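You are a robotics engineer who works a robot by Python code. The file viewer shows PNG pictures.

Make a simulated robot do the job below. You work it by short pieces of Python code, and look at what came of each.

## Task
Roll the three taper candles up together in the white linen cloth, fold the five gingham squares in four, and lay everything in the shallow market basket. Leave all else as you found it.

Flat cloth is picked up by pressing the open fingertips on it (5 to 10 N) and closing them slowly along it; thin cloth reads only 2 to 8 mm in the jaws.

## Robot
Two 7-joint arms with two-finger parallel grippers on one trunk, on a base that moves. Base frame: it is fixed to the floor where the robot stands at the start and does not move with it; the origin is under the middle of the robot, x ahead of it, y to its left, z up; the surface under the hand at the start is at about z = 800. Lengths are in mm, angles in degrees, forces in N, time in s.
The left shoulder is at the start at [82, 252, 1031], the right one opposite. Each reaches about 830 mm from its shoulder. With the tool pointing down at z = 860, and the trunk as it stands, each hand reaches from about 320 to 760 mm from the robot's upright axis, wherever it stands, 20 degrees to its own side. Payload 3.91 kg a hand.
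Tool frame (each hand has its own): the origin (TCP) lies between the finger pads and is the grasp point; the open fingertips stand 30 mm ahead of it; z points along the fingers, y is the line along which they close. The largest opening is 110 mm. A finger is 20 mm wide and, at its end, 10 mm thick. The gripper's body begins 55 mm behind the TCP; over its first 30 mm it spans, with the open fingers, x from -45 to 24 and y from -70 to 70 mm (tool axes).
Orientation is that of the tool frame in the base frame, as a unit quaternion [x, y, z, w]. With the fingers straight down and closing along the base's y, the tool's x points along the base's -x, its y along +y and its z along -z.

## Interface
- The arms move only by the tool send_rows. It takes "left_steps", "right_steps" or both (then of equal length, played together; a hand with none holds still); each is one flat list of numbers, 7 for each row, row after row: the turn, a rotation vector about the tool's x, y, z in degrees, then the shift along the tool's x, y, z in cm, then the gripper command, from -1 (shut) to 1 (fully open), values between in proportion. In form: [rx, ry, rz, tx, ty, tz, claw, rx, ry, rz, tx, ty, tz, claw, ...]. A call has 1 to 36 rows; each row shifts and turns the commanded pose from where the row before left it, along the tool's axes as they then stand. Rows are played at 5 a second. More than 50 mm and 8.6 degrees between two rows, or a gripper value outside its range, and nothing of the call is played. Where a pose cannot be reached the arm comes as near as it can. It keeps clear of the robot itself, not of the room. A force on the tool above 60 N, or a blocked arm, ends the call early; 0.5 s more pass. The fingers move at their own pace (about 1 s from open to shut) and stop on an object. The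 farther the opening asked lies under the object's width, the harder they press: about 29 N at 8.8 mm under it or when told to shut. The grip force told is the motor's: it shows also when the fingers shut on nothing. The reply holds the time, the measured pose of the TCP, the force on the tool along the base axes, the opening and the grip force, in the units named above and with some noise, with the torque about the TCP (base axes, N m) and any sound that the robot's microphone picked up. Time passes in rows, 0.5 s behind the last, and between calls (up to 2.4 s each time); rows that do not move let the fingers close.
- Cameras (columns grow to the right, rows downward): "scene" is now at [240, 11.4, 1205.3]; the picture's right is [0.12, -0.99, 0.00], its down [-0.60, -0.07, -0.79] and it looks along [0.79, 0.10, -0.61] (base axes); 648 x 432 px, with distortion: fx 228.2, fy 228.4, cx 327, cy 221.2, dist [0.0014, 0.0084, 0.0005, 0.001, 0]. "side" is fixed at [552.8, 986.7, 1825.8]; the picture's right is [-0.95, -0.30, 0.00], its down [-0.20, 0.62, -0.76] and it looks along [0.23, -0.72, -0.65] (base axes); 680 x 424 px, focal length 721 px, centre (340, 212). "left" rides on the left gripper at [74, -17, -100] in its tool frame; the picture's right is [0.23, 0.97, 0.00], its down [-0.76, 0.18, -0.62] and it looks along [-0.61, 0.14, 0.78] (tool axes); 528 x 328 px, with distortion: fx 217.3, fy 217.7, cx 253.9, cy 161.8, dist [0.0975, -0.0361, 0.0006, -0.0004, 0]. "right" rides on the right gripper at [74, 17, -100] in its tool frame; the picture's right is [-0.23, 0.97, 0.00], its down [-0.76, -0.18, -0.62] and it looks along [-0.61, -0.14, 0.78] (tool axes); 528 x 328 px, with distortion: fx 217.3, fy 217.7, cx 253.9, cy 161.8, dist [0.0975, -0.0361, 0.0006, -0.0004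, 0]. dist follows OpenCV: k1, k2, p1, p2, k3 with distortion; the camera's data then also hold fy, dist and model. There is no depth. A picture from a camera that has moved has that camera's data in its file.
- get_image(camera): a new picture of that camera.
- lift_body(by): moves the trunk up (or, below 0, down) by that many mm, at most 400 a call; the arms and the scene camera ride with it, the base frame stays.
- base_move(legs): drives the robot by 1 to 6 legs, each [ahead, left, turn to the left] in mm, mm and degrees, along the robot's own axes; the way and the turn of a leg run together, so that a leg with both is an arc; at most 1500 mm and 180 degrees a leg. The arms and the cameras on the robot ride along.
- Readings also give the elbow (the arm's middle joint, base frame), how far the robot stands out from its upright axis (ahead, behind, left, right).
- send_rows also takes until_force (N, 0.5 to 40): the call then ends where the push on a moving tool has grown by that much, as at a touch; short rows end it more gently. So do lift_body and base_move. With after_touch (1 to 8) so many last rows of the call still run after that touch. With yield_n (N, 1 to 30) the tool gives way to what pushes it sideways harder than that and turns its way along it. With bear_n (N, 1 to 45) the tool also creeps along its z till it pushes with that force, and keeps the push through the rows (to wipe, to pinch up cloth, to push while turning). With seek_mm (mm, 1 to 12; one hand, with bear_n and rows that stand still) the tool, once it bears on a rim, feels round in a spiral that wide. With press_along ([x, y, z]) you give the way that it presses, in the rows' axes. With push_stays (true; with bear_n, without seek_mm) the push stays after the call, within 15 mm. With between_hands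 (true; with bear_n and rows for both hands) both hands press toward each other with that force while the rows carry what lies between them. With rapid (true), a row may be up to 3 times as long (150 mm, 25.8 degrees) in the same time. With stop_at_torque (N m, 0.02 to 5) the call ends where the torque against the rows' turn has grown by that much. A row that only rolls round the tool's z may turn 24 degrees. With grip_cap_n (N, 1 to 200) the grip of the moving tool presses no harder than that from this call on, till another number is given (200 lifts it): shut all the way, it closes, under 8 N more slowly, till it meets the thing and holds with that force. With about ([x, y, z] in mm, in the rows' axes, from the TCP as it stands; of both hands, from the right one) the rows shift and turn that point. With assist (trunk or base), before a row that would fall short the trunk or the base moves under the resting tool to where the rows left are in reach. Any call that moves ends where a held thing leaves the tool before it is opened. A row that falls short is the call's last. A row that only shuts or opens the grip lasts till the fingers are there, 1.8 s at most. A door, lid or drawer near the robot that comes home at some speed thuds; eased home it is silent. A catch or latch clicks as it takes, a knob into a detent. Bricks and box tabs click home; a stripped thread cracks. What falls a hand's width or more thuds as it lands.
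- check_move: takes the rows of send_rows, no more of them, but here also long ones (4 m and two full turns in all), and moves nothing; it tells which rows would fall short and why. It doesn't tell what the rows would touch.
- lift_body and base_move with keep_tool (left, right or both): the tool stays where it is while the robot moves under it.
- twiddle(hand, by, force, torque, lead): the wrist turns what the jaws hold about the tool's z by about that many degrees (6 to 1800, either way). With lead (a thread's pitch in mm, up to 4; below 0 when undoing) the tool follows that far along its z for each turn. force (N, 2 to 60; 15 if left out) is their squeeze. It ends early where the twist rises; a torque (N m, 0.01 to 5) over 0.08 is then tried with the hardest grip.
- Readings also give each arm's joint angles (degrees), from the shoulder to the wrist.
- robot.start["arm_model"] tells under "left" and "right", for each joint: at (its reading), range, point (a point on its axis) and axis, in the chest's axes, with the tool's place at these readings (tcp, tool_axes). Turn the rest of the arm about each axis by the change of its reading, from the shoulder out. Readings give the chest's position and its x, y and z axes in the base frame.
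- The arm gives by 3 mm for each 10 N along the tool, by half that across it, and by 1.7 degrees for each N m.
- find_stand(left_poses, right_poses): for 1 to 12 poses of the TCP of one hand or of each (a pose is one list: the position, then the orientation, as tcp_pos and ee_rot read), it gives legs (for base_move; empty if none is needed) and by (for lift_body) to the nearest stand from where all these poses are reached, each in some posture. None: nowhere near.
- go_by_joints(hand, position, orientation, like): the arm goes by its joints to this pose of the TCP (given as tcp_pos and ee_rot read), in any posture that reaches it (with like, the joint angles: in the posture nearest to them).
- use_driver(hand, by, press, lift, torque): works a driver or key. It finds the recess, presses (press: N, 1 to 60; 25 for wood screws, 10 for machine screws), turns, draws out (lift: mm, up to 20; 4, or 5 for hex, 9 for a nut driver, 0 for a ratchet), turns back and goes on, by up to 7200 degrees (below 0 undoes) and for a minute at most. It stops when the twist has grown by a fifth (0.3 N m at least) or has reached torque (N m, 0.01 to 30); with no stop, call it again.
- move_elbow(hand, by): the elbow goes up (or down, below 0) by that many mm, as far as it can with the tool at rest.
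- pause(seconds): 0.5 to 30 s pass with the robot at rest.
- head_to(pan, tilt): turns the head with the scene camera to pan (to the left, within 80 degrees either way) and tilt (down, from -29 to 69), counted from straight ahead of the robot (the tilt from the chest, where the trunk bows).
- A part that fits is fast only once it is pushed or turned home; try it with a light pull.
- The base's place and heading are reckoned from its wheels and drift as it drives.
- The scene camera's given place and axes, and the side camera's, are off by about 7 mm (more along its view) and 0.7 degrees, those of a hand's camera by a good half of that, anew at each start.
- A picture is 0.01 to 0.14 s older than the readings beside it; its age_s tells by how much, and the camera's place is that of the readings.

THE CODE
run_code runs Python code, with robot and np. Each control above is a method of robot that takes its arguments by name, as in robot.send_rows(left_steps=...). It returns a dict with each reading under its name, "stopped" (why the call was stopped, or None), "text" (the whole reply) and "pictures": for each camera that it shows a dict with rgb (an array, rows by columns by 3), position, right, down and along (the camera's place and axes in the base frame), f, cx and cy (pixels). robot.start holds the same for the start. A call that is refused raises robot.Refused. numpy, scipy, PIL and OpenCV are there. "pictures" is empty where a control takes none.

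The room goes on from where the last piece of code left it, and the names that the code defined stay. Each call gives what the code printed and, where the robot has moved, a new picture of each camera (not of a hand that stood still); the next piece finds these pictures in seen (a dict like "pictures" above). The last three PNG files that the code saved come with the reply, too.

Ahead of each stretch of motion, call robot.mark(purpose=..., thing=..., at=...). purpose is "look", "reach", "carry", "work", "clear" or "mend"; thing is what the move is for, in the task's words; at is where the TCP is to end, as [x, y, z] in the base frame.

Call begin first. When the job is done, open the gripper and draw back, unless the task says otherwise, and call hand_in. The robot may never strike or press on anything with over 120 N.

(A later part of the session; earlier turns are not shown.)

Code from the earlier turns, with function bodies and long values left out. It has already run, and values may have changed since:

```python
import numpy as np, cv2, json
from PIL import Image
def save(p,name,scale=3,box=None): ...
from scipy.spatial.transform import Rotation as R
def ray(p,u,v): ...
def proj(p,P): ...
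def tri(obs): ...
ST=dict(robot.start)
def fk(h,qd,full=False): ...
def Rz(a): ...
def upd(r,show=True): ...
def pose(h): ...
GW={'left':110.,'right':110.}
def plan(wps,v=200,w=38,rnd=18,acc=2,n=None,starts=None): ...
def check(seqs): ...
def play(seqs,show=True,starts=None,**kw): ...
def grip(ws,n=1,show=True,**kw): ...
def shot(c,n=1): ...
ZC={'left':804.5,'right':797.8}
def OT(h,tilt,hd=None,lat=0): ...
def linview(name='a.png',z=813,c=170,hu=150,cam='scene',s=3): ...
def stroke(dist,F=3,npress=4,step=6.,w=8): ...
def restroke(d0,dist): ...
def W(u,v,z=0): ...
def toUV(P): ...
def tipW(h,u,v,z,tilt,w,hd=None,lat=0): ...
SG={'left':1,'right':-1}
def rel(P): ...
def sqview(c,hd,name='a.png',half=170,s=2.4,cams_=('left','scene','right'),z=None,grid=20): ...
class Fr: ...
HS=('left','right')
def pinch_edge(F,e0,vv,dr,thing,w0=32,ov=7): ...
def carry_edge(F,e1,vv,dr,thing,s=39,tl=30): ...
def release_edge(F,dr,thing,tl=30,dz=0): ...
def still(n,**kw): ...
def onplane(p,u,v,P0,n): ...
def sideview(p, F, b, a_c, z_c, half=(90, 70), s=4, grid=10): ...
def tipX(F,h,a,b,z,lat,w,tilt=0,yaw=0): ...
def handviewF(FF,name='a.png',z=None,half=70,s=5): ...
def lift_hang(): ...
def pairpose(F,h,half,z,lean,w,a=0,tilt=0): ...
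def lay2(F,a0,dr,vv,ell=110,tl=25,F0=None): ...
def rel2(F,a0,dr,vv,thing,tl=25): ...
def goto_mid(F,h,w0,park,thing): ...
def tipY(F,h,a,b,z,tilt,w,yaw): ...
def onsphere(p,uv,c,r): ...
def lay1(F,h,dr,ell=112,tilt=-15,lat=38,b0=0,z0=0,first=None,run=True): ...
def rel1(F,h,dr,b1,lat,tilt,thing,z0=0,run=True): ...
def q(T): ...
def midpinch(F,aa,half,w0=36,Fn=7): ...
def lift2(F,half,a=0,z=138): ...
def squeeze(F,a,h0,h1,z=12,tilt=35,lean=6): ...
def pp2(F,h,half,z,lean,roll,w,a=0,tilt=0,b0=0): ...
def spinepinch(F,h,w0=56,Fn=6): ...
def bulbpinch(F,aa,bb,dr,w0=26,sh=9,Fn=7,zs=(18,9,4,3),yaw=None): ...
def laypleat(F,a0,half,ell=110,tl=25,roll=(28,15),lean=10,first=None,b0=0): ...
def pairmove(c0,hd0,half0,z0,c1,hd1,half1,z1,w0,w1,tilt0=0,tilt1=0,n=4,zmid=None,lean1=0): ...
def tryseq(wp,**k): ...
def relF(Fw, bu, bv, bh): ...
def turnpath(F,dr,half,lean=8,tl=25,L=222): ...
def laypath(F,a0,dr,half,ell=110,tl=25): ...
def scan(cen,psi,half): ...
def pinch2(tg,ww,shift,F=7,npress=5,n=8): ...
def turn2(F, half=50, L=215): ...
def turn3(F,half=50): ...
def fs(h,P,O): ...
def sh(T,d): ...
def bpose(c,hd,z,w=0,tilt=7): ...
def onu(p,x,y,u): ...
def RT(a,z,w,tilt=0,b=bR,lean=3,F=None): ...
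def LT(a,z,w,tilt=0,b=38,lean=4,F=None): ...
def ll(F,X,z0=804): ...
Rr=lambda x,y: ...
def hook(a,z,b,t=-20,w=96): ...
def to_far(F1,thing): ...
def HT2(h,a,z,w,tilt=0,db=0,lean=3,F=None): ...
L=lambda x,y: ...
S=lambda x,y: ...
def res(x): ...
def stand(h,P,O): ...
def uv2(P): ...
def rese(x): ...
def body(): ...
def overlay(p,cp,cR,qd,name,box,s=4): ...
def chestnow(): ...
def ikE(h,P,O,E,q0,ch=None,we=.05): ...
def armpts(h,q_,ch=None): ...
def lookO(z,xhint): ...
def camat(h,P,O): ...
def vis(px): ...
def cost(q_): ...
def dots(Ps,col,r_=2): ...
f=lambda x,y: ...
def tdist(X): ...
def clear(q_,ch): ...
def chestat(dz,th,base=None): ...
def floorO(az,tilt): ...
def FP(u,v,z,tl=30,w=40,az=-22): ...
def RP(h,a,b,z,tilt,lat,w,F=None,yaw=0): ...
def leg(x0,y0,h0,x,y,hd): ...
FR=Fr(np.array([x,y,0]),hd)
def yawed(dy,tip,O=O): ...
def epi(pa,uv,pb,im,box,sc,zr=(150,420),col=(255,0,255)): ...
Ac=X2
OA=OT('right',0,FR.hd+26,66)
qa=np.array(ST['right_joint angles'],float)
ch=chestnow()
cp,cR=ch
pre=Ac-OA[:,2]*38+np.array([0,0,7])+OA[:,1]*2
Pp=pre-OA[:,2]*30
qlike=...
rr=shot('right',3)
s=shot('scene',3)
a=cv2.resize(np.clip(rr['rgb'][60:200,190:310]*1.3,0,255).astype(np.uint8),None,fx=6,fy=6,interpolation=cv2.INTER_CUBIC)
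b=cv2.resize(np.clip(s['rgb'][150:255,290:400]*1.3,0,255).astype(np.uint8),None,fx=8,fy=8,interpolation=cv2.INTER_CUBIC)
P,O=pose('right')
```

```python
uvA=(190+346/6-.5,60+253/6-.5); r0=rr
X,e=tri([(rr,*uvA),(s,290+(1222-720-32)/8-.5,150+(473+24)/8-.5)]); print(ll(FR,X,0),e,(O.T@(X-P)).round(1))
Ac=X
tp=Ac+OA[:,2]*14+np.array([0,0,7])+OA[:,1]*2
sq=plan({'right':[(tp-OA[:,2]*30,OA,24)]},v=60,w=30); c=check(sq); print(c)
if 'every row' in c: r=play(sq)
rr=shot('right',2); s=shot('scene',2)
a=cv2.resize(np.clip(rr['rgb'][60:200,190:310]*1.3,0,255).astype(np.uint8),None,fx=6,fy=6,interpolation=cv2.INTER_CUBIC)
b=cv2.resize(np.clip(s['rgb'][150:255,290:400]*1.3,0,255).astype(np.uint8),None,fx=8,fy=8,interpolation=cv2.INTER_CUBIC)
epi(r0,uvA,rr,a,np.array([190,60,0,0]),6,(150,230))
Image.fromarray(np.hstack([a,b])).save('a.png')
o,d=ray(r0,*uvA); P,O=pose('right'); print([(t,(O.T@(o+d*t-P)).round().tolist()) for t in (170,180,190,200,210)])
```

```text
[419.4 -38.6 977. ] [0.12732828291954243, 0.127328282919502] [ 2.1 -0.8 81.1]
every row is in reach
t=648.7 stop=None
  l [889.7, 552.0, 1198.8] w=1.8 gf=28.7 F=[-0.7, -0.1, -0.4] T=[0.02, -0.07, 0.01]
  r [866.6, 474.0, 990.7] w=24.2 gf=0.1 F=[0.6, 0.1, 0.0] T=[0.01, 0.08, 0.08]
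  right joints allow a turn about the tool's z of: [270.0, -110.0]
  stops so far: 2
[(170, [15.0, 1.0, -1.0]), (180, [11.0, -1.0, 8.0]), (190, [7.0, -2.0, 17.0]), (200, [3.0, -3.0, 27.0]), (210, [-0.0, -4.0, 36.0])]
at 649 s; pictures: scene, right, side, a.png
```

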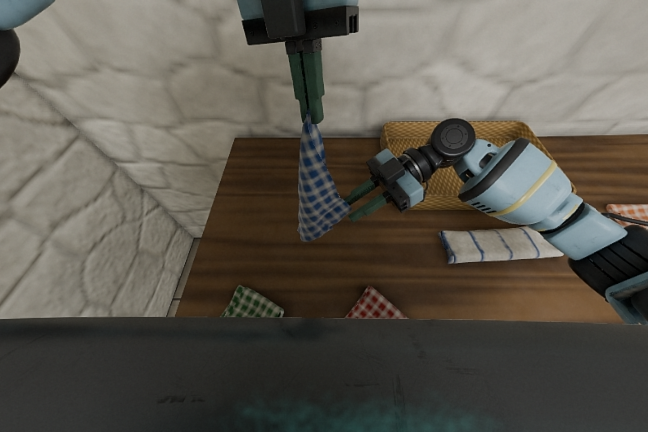

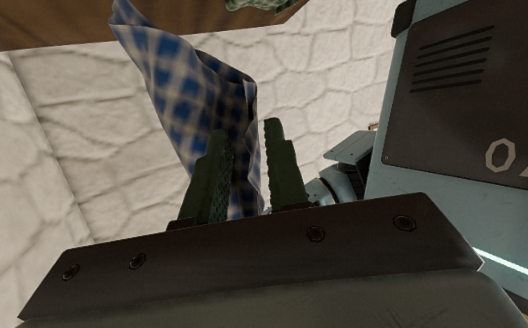

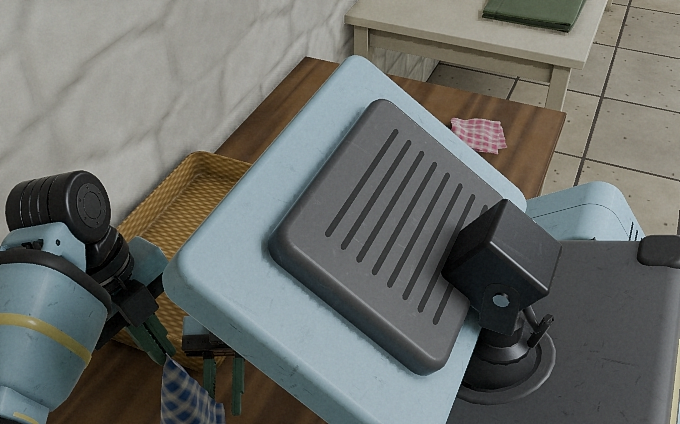

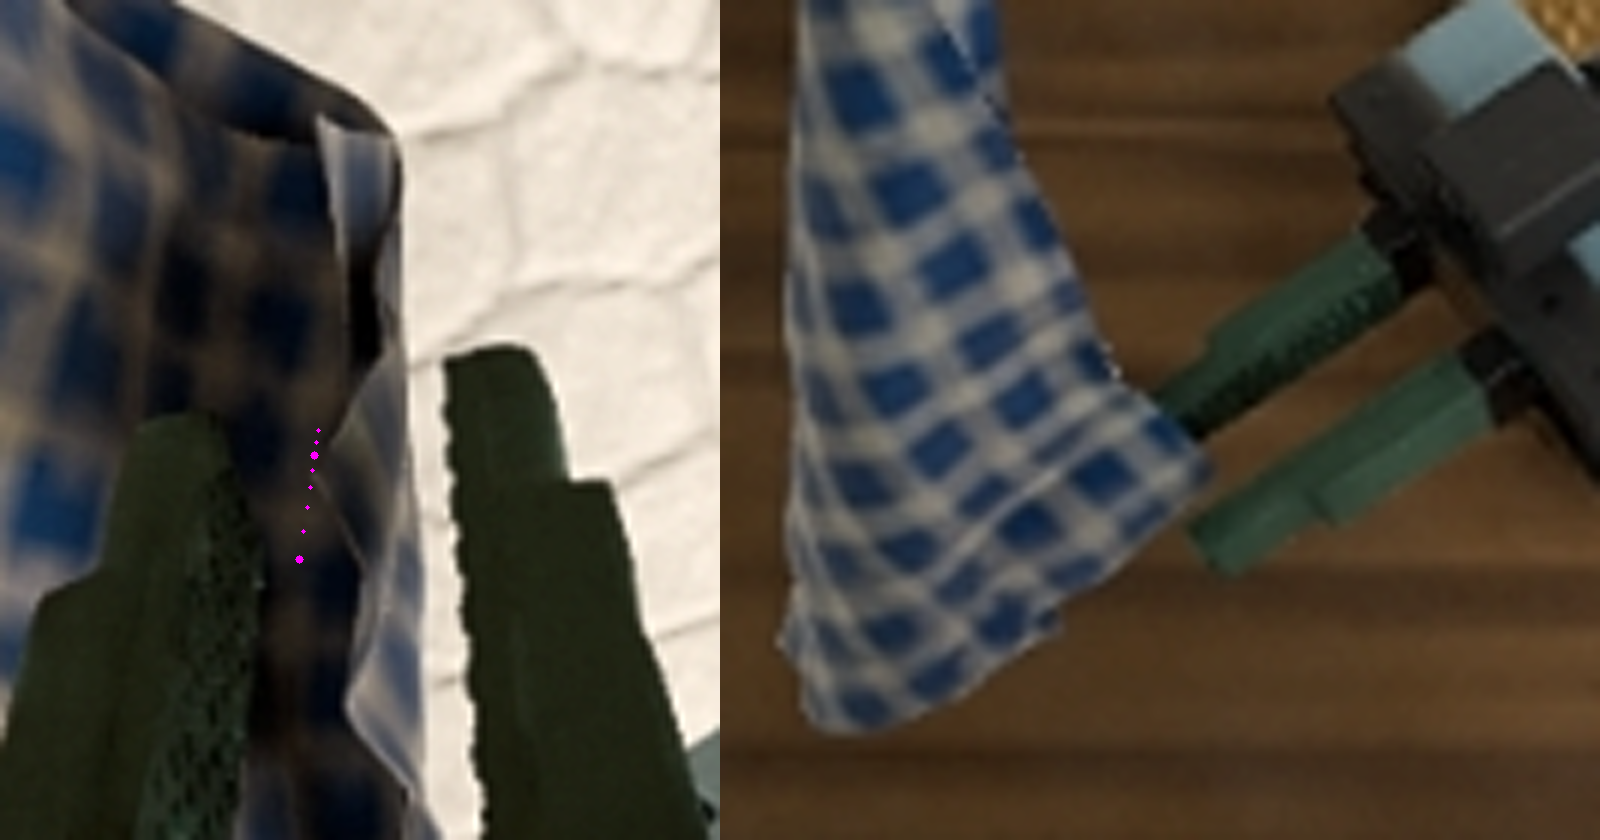

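```python
r=grip({'right':[12,0,0]})
def pairT(c,hd,half,z,lean,tilt=0,w=0):
    F=Fr(c,hd); return {h:(lambda O:(F.P(0,half*SG[h],z+ZC[h]-801)-O[:,2]*30,O,w))(OT(h,tilt,hd,-lean*SG[h])) for h in HS}
PL,OL=pose('left'); PR,OR=pose('right')
mid={'left':(lambda O:(FR.P(430,60,1175)-O[:,2]*30,O,0))(Rz(55)@OL),'right':RP('right',455,-85,1075,0,42,0,yaw=22)}
end=pairT(FR.P(470,10),FR.hd+22,94,1170,10)
sq=plan({h:[mid[h],end[h]] for h in HS},v=110,w=34,rnd=40); c=check(sq); print(len(sq['left']),c)
print([round(np.linalg.norm((a[0]+a[1][:,2]*30)-(b[0]+b[1][:,2]*30))) for a,b in zip(sq['left'],sq['right'])])
```

```text
t=649.8 stop=None
  l [889.7, 552.1, 1198.8] w=1.8 gf=28.6 F=[-0.8, -0.2, -0.6] T=[0.03, -0.08, 0.01]
  r [866.7, 474.1, 990.7] w=1.8 gf=28.5 F=[0.6, 0.0, -0.1] T=[0.01, 0.08, 0.08]
  left_mean force: [-0.65, -0.11, -0.48]
  right_mean force: [0.53, 0.03, -0.05]
  right joints allow a turn about the tool's z of: [270.0, -110.0]
  stops so far: 2
21 every row is in reach
[195, 189, 183, 179, 175, 174, 173, 174, 175, 175, 174, 174, 173, 173, 174, 176, 177, 180, 183, 186, 188]
at 650 s; pictures: scene, right, side
```

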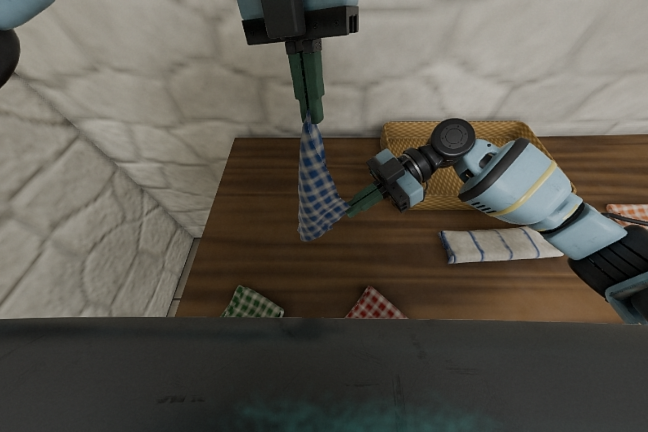

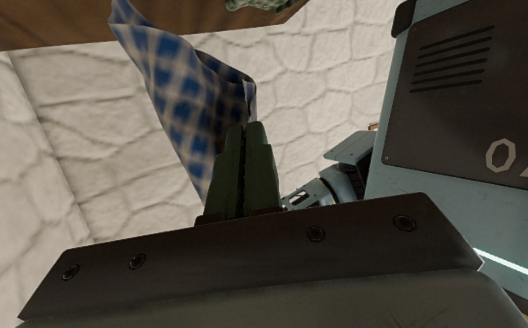

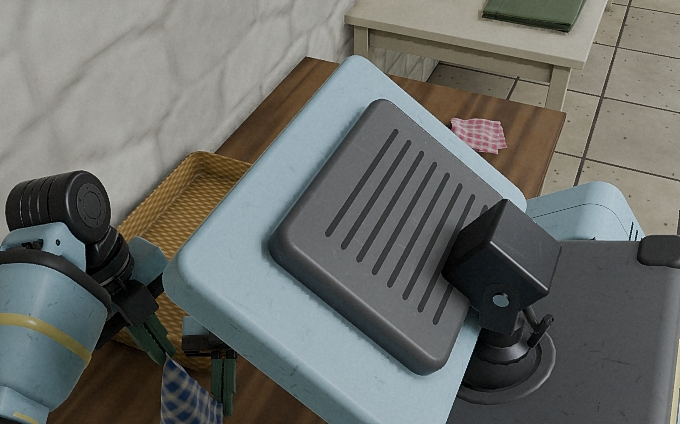

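```python
robot.mark(purpose='work',thing='blue gingham square (spread by two corners)',at=end['right'][0].round().tolist())
r=play(sq); print(ST['left_joint angles'],ST['right_joint angles'])
s=shot('scene',2); save(s,'s.png',5,(220,60,440,260))
```

```text
t=654.5 stop=None
  l [892.9, 625.5, 1203.5] w=1.8 gf=29.5 F=[-1.1, -0.1, -0.4] T=[0.01, -0.14, -0.02]
  r [945.5, 434.0, 1196.8] w=1.8 gf=28.9 F=[0.0, 0.1, -0.1] T=[-0.01, 0.01, 0.02]
  left joints allow a turn about the tool's z of: [180.0, -180.0]
  right joints allow a turn about the tool's z of: [250.0, -120.0]
  stops so far: 2
[146.6, 33.5, -100.7, 105.0, 121.2, -82.2, 1.9] [122.8, 21.8, -75.2, 80.6, 106.6, -104.1, -48.3]
at 655 s; pictures: scene, right, left, side, s.png
```

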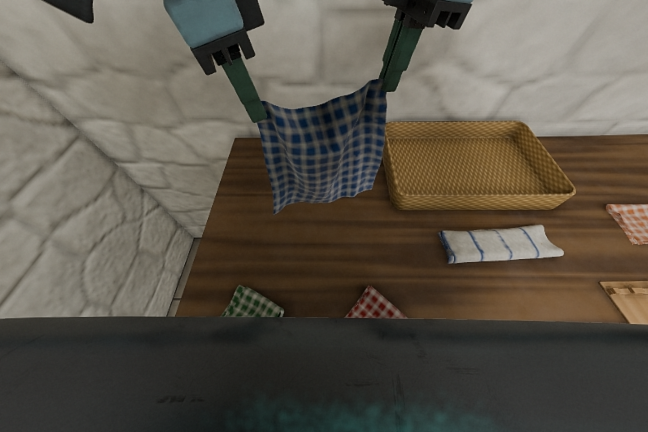

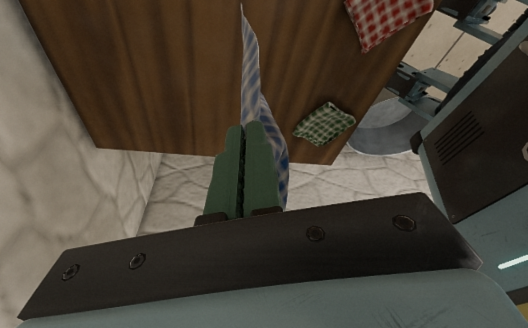

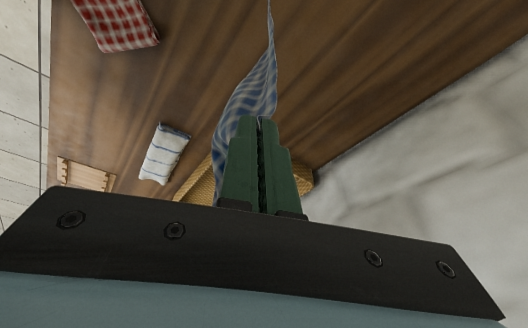

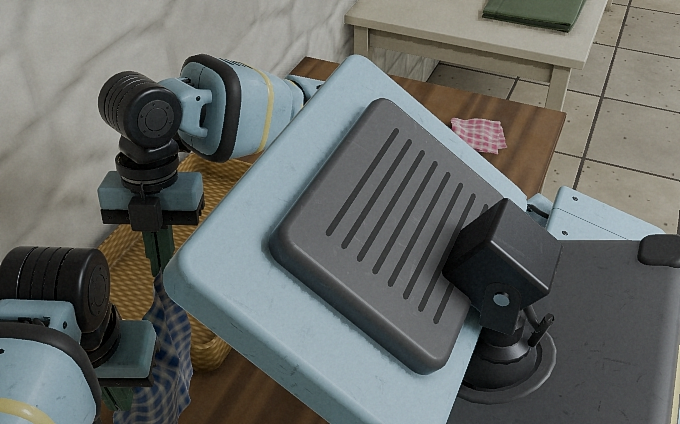

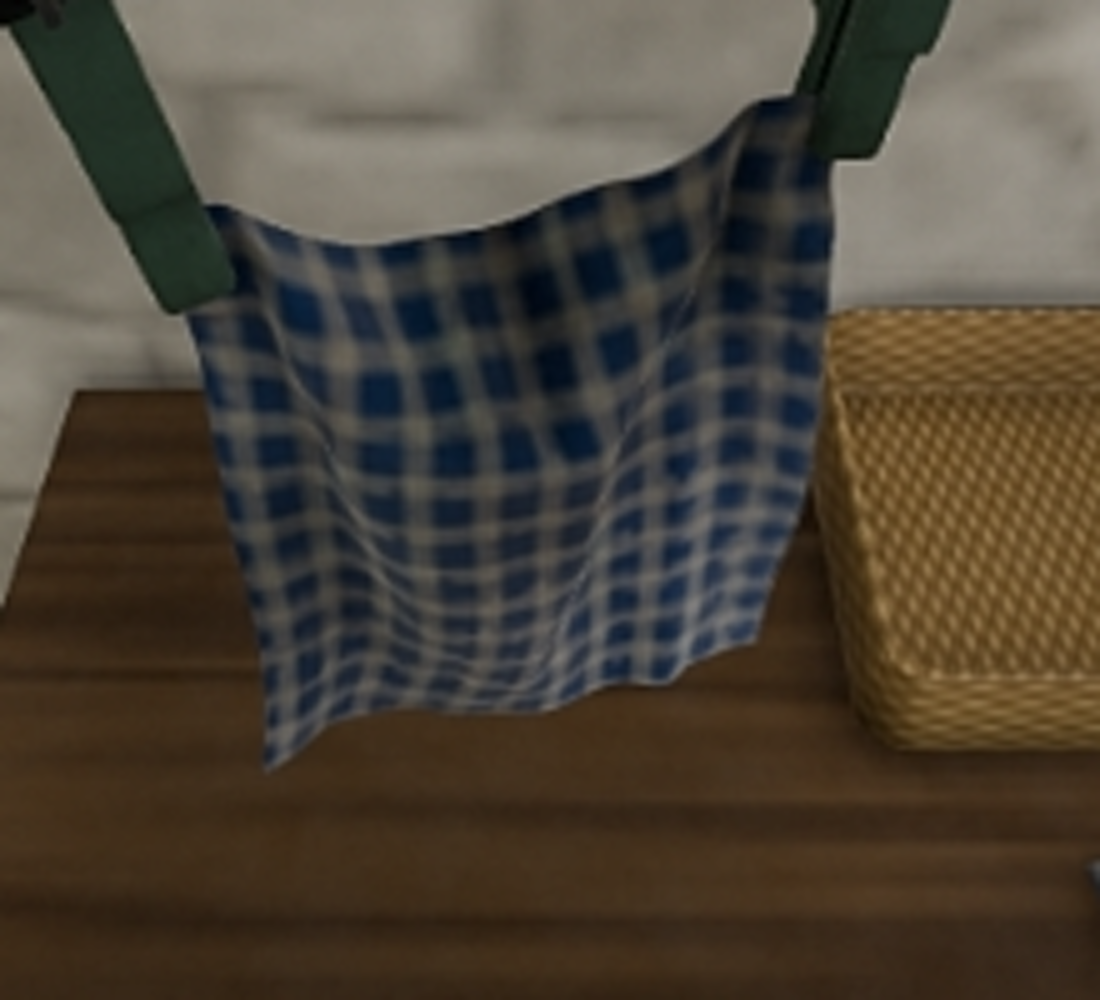

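```python
robot.mark(purpose='carry',thing='blue gingham square (down to the table)',at=(pose('right')[0]-[0,0,130]).round().tolist())
r=upd(robot.lift_body(by=-135)); print(ST['trunk travel left (down, up)'],ST['chest position'],ST['left_joint angles'],ST['right_joint angles'])
F1=Fr(FR.P(490,15),FR.hd+58); print(toUV(F1.c))
PL,OL=pose('left'); PR,OR=pose('right'); z0=(PL[2]+PR[2])/2-30
wp={h:[] for h in HS}
for t in(.33,.66,1):
    T=pairT(FR.P(470,10)*(1-t)+F1.P(80,0)*t,FR.hd+22+36*t,94+6.5*t,z0+(1030-z0)*t,10-7*t)
    for h in HS: wp[h].append(T[h])
sq=plan(wp,v=100,w=25); c=check(sq); print(len(sq['left']),c)
```

```text
t=657.2 stop=None
  l [892.7, 625.8, 1069.1] w=1.8 gf=29.3 F=[-0.9, -0.1, -0.5] T=[0.02, -0.12, -0.01]
  r [945.1, 434.2, 1062.5] w=1.8 gf=29.0 F=[0.2, 0.2, -0.4] T=[-0.03, 0.06, 0.03]
  stops so far: 2
[-316.0, 198.0] [513.4, 566.1, 1064.6] [129.2, 30.4, -60.2, 110.7, 105.4, -108.7, 17.6] [124.7, 19.8, -57.5, 88.1, 98.7, -115.5, -39.5]
[876.70505878 631.86613126]
10 right hand would fall short: row 9, 10 (row 9: the arm would meet the robot's body; short by 7.0 mm and 2.0 degrees; the last pose is in reach with the trunk moved by 100.0 mm; with assist the robot looks for a place from which the rows are in reach)
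at 657 s; pictures: scene, right, left, side
```

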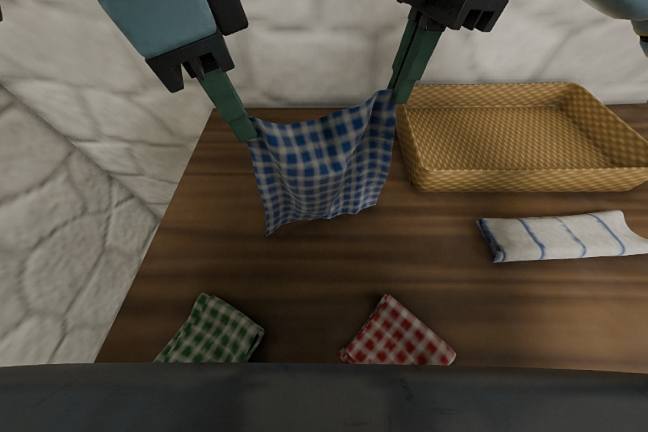

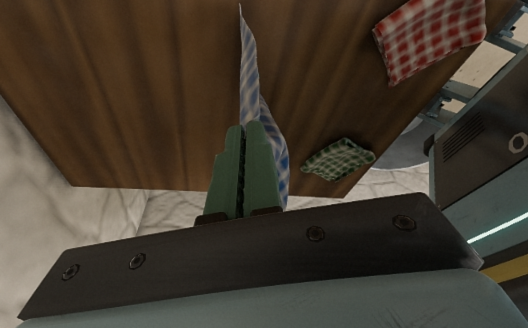

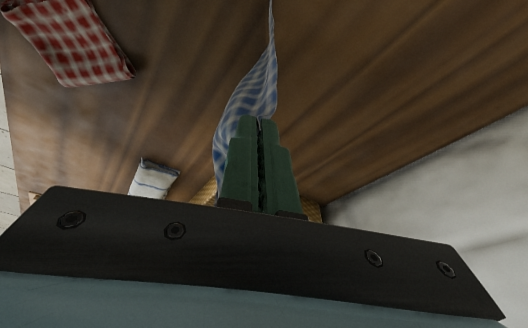

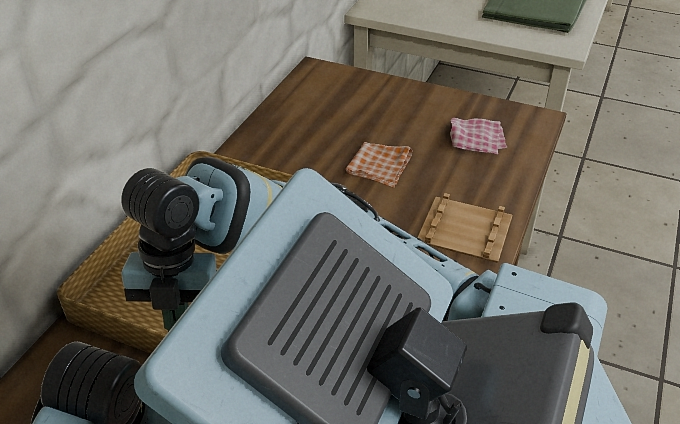

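```python
def BT(F,h,a,z,tilt,half=100.5,lean=3,w=0,db=0): return pp2(F,h,half,z,lean,0,w,a=a,tilt=tilt,b0=db)
def trial(C,yaw,t0):
    F=Fr(FR.P(*C),FR.hd+yaw)
    pts=[(80,226,t0),(71,208,t0),(44,182,t0),(4,145,t0),(-30,112,t0),(-52,92,t0),(-30,85,5),(10,60,-12),(45,14,-25)]
    sq={h:[pairT(FR.P(470,10)*.5+F.P(80,0)*.5,FR.hd+(22+yaw)/2,97,1032,6)[h]]+[BT(F,h,*p) for p in pts] for h in HS}
    return check(sq)[:230]
for C,yaw,t0 in [((480,10),52,0),((480,10),52,12),((475,0),56,12),((480,0),50,8)]:
    print(C,yaw,t0,trial(C,yaw,t0))
```

```text
(480, 10) 52 0 right hand would fall short: row 10 (row 10: the arm would meet the robot's body; short by 12.0 mm and 2.0 degrees; no clear posture reaches the last pose from here; it does with the base 100.0 mm ahead and 0.0 to the left; it doe
(480, 10) 52 12 right hand would fall short: row 10 (row 10: the arm would meet the robot's body; short by 12.0 mm and 2.0 degrees; no clear posture reaches the last pose from here; it does with the base 100.0 mm ahead and 0.0 to the left; it doe
(475, 0) 56 12 right hand would fall short: row 10 (row 10: the arm would meet the robot's body; short by 8.0 mm and 2.0 degrees; no clear posture reaches the last pose from here; it does with the base 100.0 mm ahead and 0.0 to the left; it does
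(480, 0) 50 8 right hand would fall short: row 10 (row 10: the arm would meet the robot's body; short by 5.0 mm and 1.0 degrees; the last pose is in reach with the trunk moved by -200.0 mm; with assist the robot looks for a place from which the
at 657 s; pictures: scene, side
```

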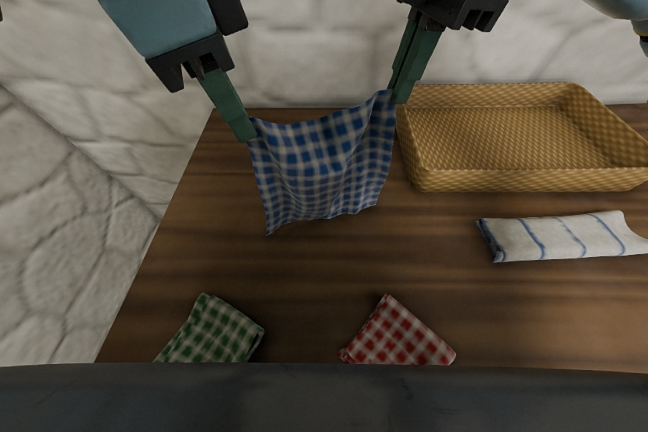

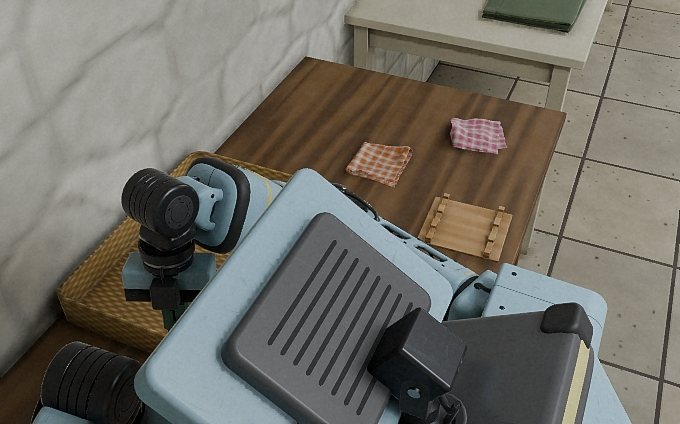

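```python
def trial2(C,yaw):
    F=Fr(FR.P(*C),FR.hd+yaw)
    pts=[(-80,226,0),(-71,208,0),(-44,182,0),(-4,145,0),(30,112,0),(52,92,0),(30,85,5),(-10,60,15),(-45,14,28)]
    sq={h:[pairT(FR.P(470,10)*.5+F.P(-80,0)*.5,FR.hd+(22+yaw)/2,97,1032,6)[h]]+[BT(F,h,*p) for p in pts] for h in HS}
    return check(sq)[:230]
for C,yaw in [((490,15),52),((495,20),56),((490,10),56)]:
    print(C,yaw,trial2(C,yaw))
```

```text
(490, 15) 52 every row is in reach
(495, 20) 56 every row is in reach
(490, 10) 56 every row is in reach
at 657 s; pictures: scene, side
```

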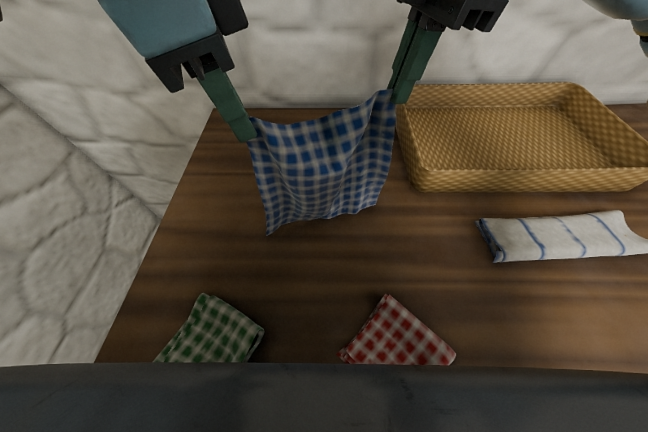

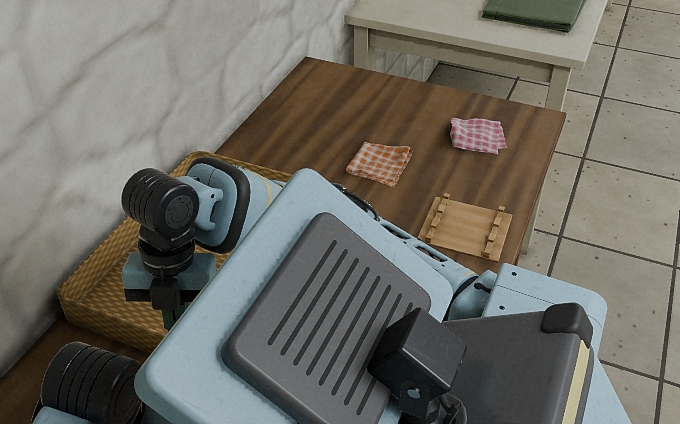

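```python
F1=Fr(FR.P(492,20),FR.hd+55)
wp={h:[] for h in HS}
for t in(.33,.66,1):
    T=pairT(FR.P(470,10)*(1-t)+F1.P(-80,0)*t,FR.hd+22+33*t,94+6.5*t,z0+(1027-z0)*t,10-7*t)
    for h in HS: wp[h].append(T[h])
sq=plan(wp,v=90,w=22,rnd=35); c=check(sq); print(len(sq['left']),c)
robot.mark(purpose='work',thing='blue gingham square (lay out, first fold)',at=BT(F1,'right',52,92,0)[0].round().tolist())
if 'every row' in c: r=play(sq)
s=shot('scene',1); save(s,'s.png',4,(220,60,470,320))
```

```text
9 every row is in reach
t=659.4 stop=None
  l [812.7, 545.1, 1059.5] w=1.8 gf=29.1 F=[-0.8, 0.2, -0.4] T=[-0.03, -0.1, -0.04]
  r [966.1, 410.6, 1053.5] w=1.8 gf=29.1 F=[0.2, 0.3, -0.2] T=[-0.03, 0.04, -0.03]
  left joints allow a turn about the tool's z of: [240.0, -50.0]
  right joints allow a turn about the tool's z of: [270.0, -90.0]
  stops so far: 2
at 660 s; pictures: scene, right, left, side, s.png
```

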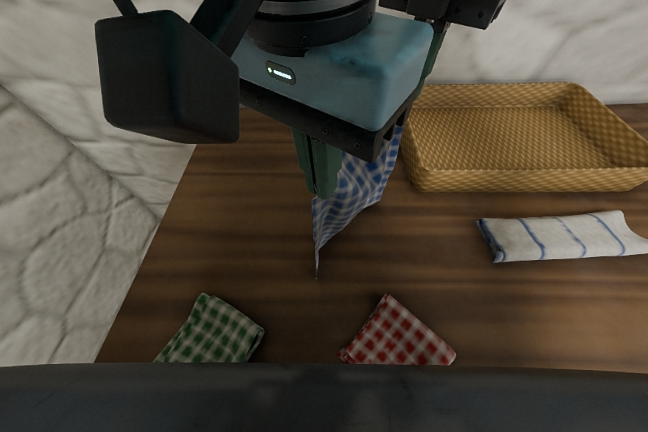

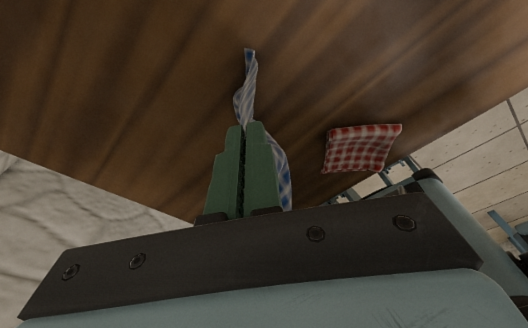

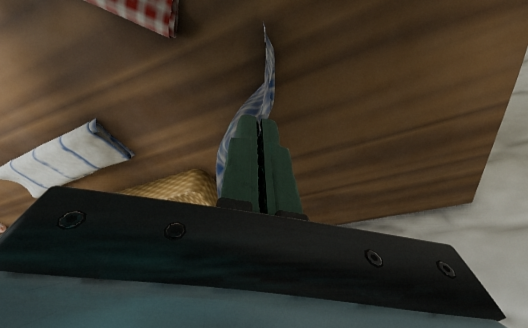

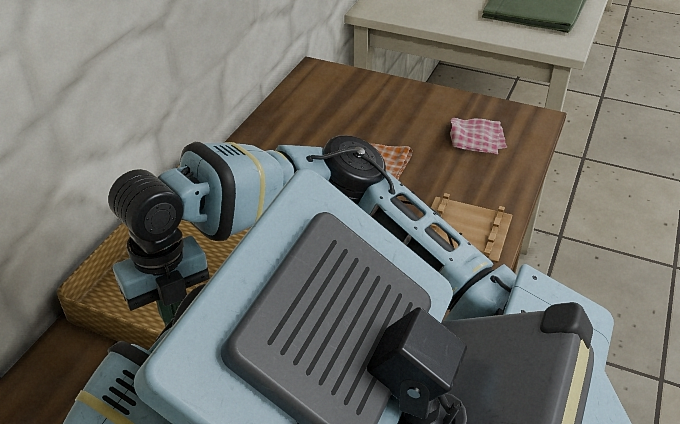

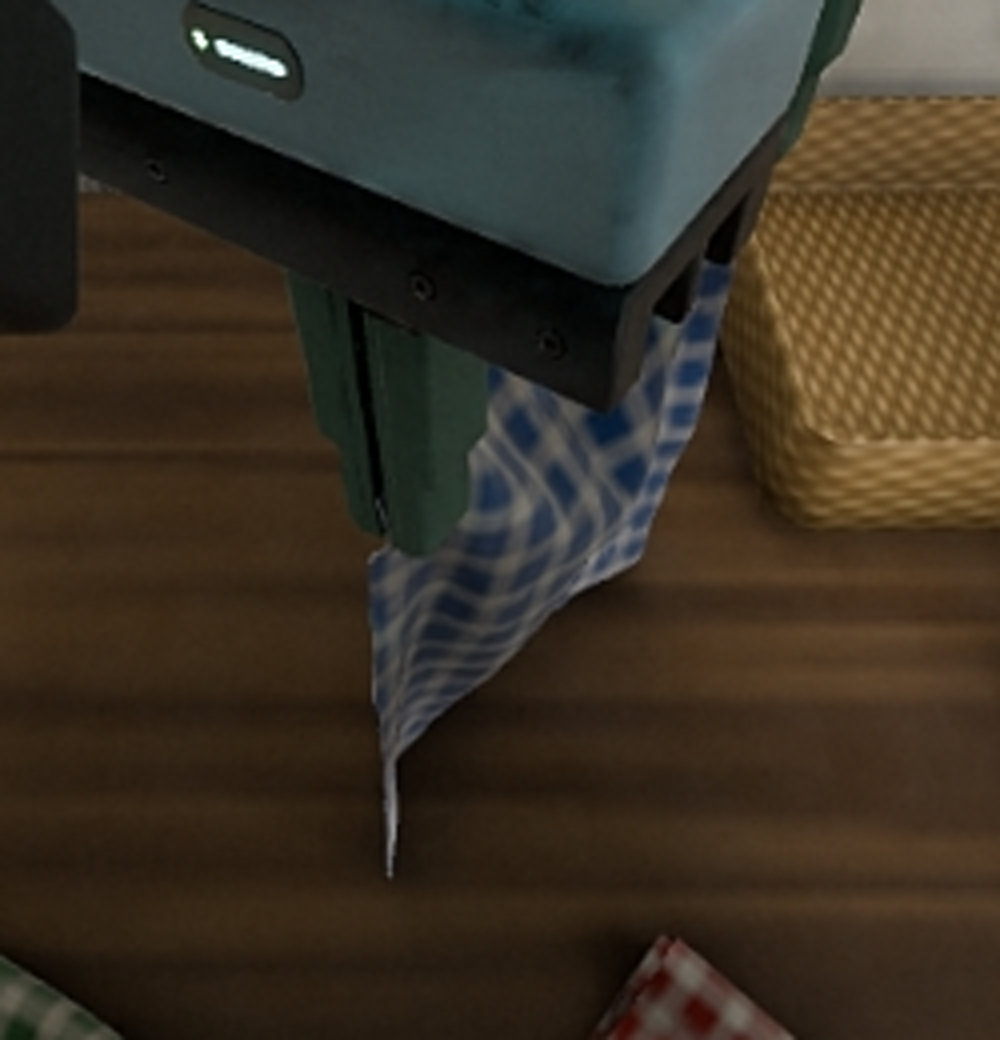

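```python
s=shot('scene',1); l=shot('left',1); rr=shot('right',1)
a=cv2.resize(np.clip(l['rgb'][0:150,200:300]*1.3,0,255).astype(np.uint8),None,fx=5,fy=5,interpolation=cv2.INTER_CUBIC)
b=cv2.resize(np.clip(s['rgb'][140:290,295:415]*1.3,0,255).astype(np.uint8),None,fx=5,fy=5,interpolation=cv2.INTER_CUBIC)
c=cv2.resize(np.clip(rr['rgb'][0:150,200:300]*1.3,0,255).astype(np.uint8),None,fx=5,fy=5,interpolation=cv2.INTER_CUBIC)
Image.fromarray(np.hstack([a,b,c])).save('a.png')
X,e=tri([(s,220+390/4-.5,60+878/4-.5),(l,264,22)]); print(ll(F1,X,804),e)
X,e=tri([(s,220+642/4-.5,60+562/4-.5),(rr,244,48)]); print(ll(F1,X,798),e)
```

```text
[-72.1 112.4 -41. ] [2.6180147298954246, 2.618014729895421]
[ -81.9 -100.6    7.9] [8.37275191252554, 8.372751912525356]
at 660 s; pictures: a.png
```

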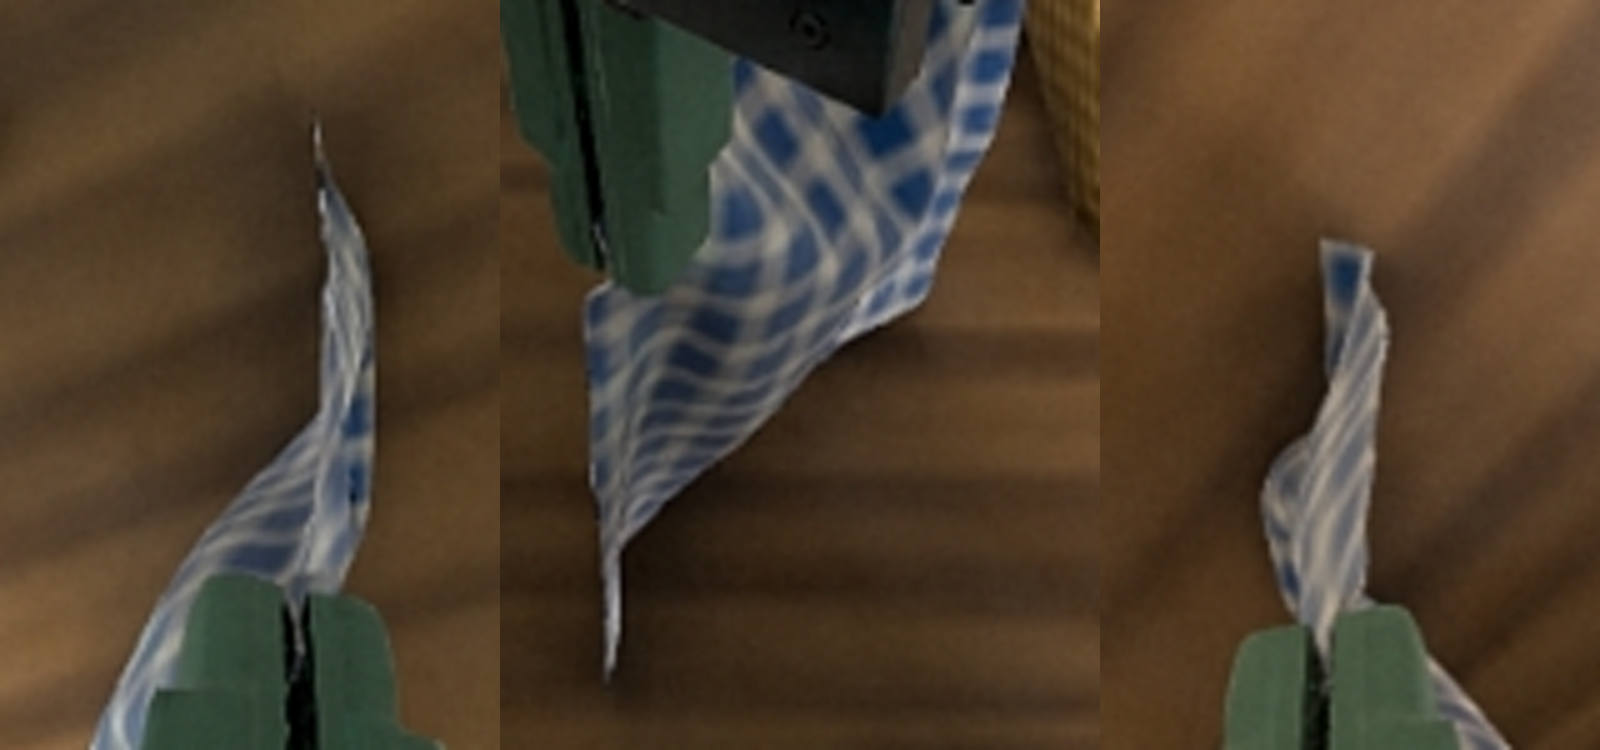

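```python
pts=[(-70,215,102.5),(-42,188,103),(-2,150,103),(32,116,103),(58,94,103)]
sq=plan({h:[BT(F1,h,a,z,0,hf) for a,z,hf in pts] for h in HS},v=[70,90,100,100,80]); c=check(sq); print(len(sq['left']),c)
if 'every row' in c: r=play(sq)
ps=sqview(F1.c,F1.hd,'a.png',half=150,s=2.1)
```

```text
12 every row is in reach
t=663.1 stop=None
  l [902.3, 651.6, 928.2] w=1.8 gf=28.7 F=[-0.8, -0.4, -0.1] T=[0.06, -0.1, -0.03]
  r [1058.9, 512.9, 921.5] w=1.8 gf=28.8 F=[0.2, 0.0, -0.2] T=[-0.01, 0.02, -0.04]
  left joints allow a turn about the tool's z of: [220.0, -120.0]
  right joints allow a turn about the tool's z of: [270.0, -80.0]
  stops so far: 2
at 663 s; pictures: scene, right, left, side, a.png
```

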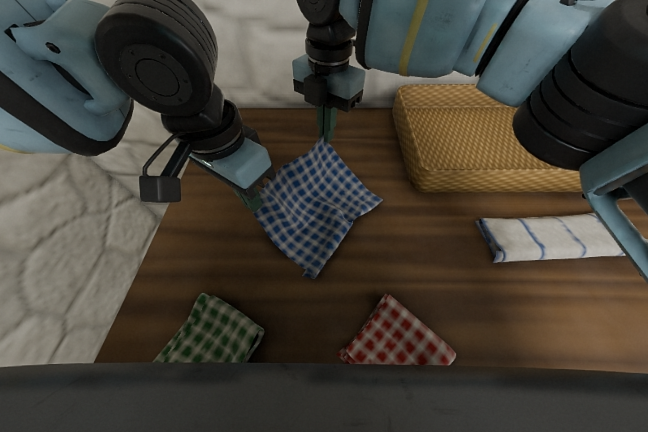

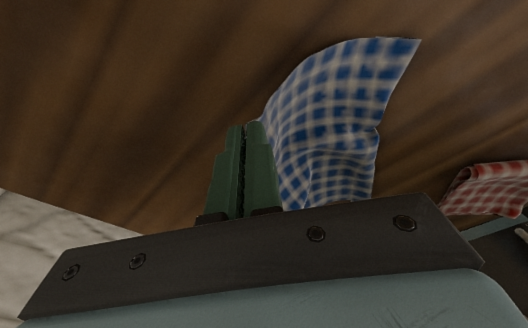

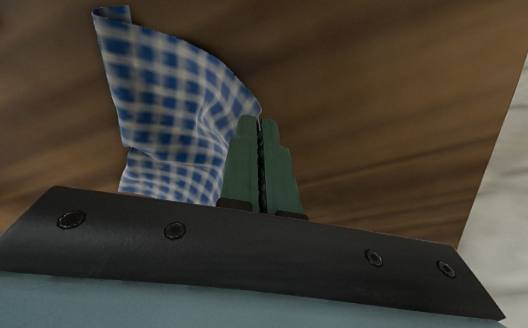

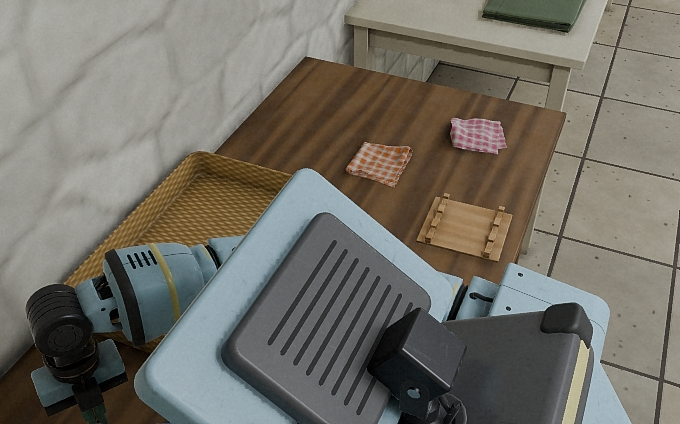

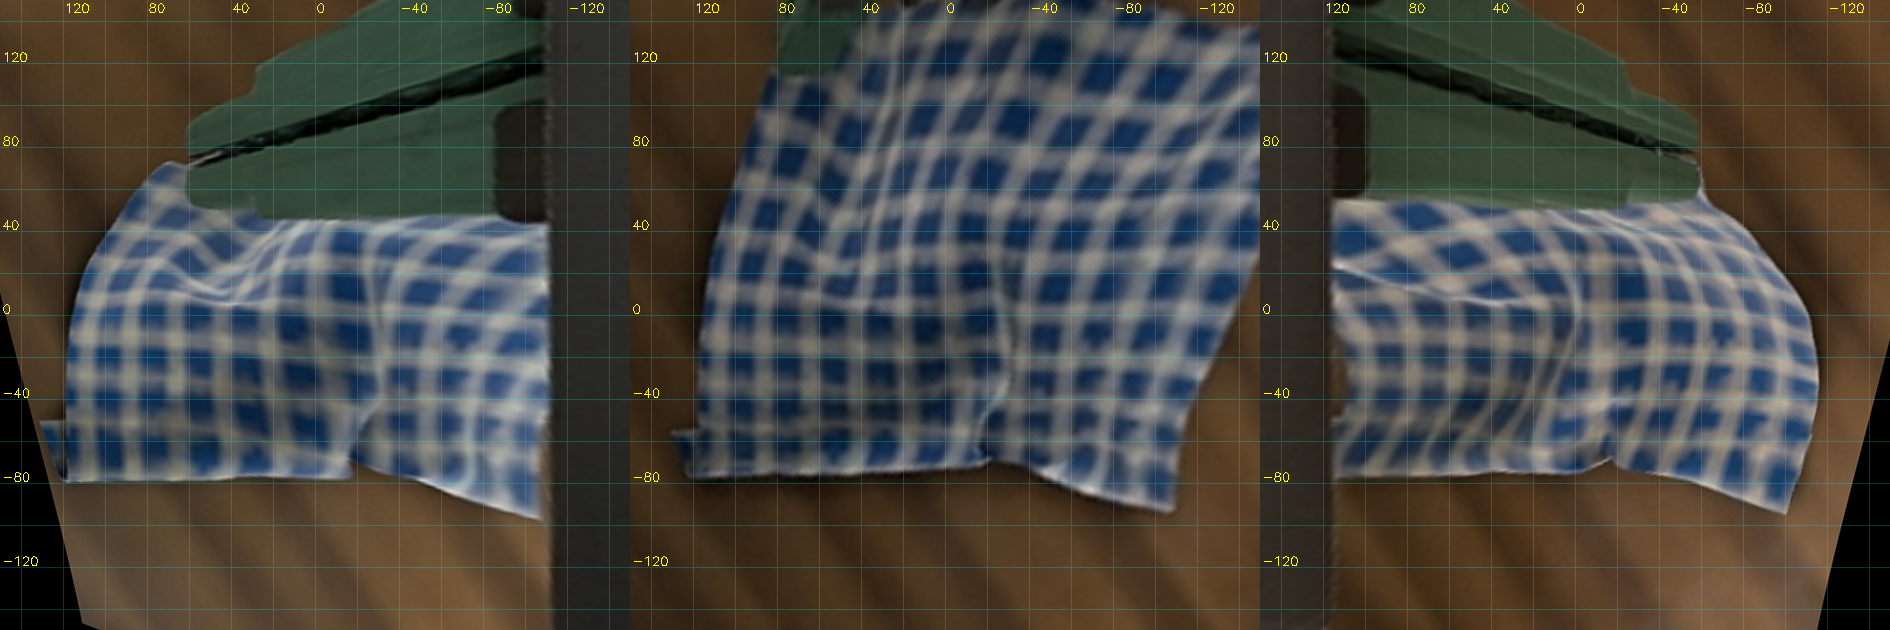

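```python
up=[(0,160,103),(-60,218,103),(-104,243,103)]
sq=plan({h:[BT(F1,h,a,z,0,hf) for a,z,hf in up] for h in HS},v=[120,110,80]); c=check(sq); print(len(sq['left']),c)
robot.mark(purpose='mend',thing='blue gingham square (tucked edge)',at=BT(F1,'right',-104,243,0)[0].round().tolist())
if 'every row' in c: r=play(sq)
s=shot('scene',1); l=shot('left',1); rr=shot('right',1)
a=cv2.resize(np.clip(l['rgb'][0:150,200:300]*1.3,0,255).astype(np.uint8),None,fx=5,fy=5,interpolation=cv2.INTER_CUBIC)
b=cv2.resize(np.clip(s['rgb'][140:290,315:435]*1.3,0,255).astype(np.uint8),None,fx=5,fy=5,interpolation=cv2.INTER_CUBIC)
c=cv2.resize(np.clip(rr['rgb'][0:150,200:300]*1.3,0,255).astype(np.uint8),None,fx=5,fy=5,interpolation=cv2.INTER_CUBIC)
Image.fromarray(np.hstack([a,b,c])).save('a.png')
```

```text
12 left hand would fall short: row 11, 12 (row 11: the arm would meet the robot's body; short by 11.0 mm and 0.0 degrees; the last pose is in reach with the trunk moved by 50.0 mm; with assist the robot looks for a place from which the rows are in reach)
at 663 s; pictures: scene, side, a.png
```

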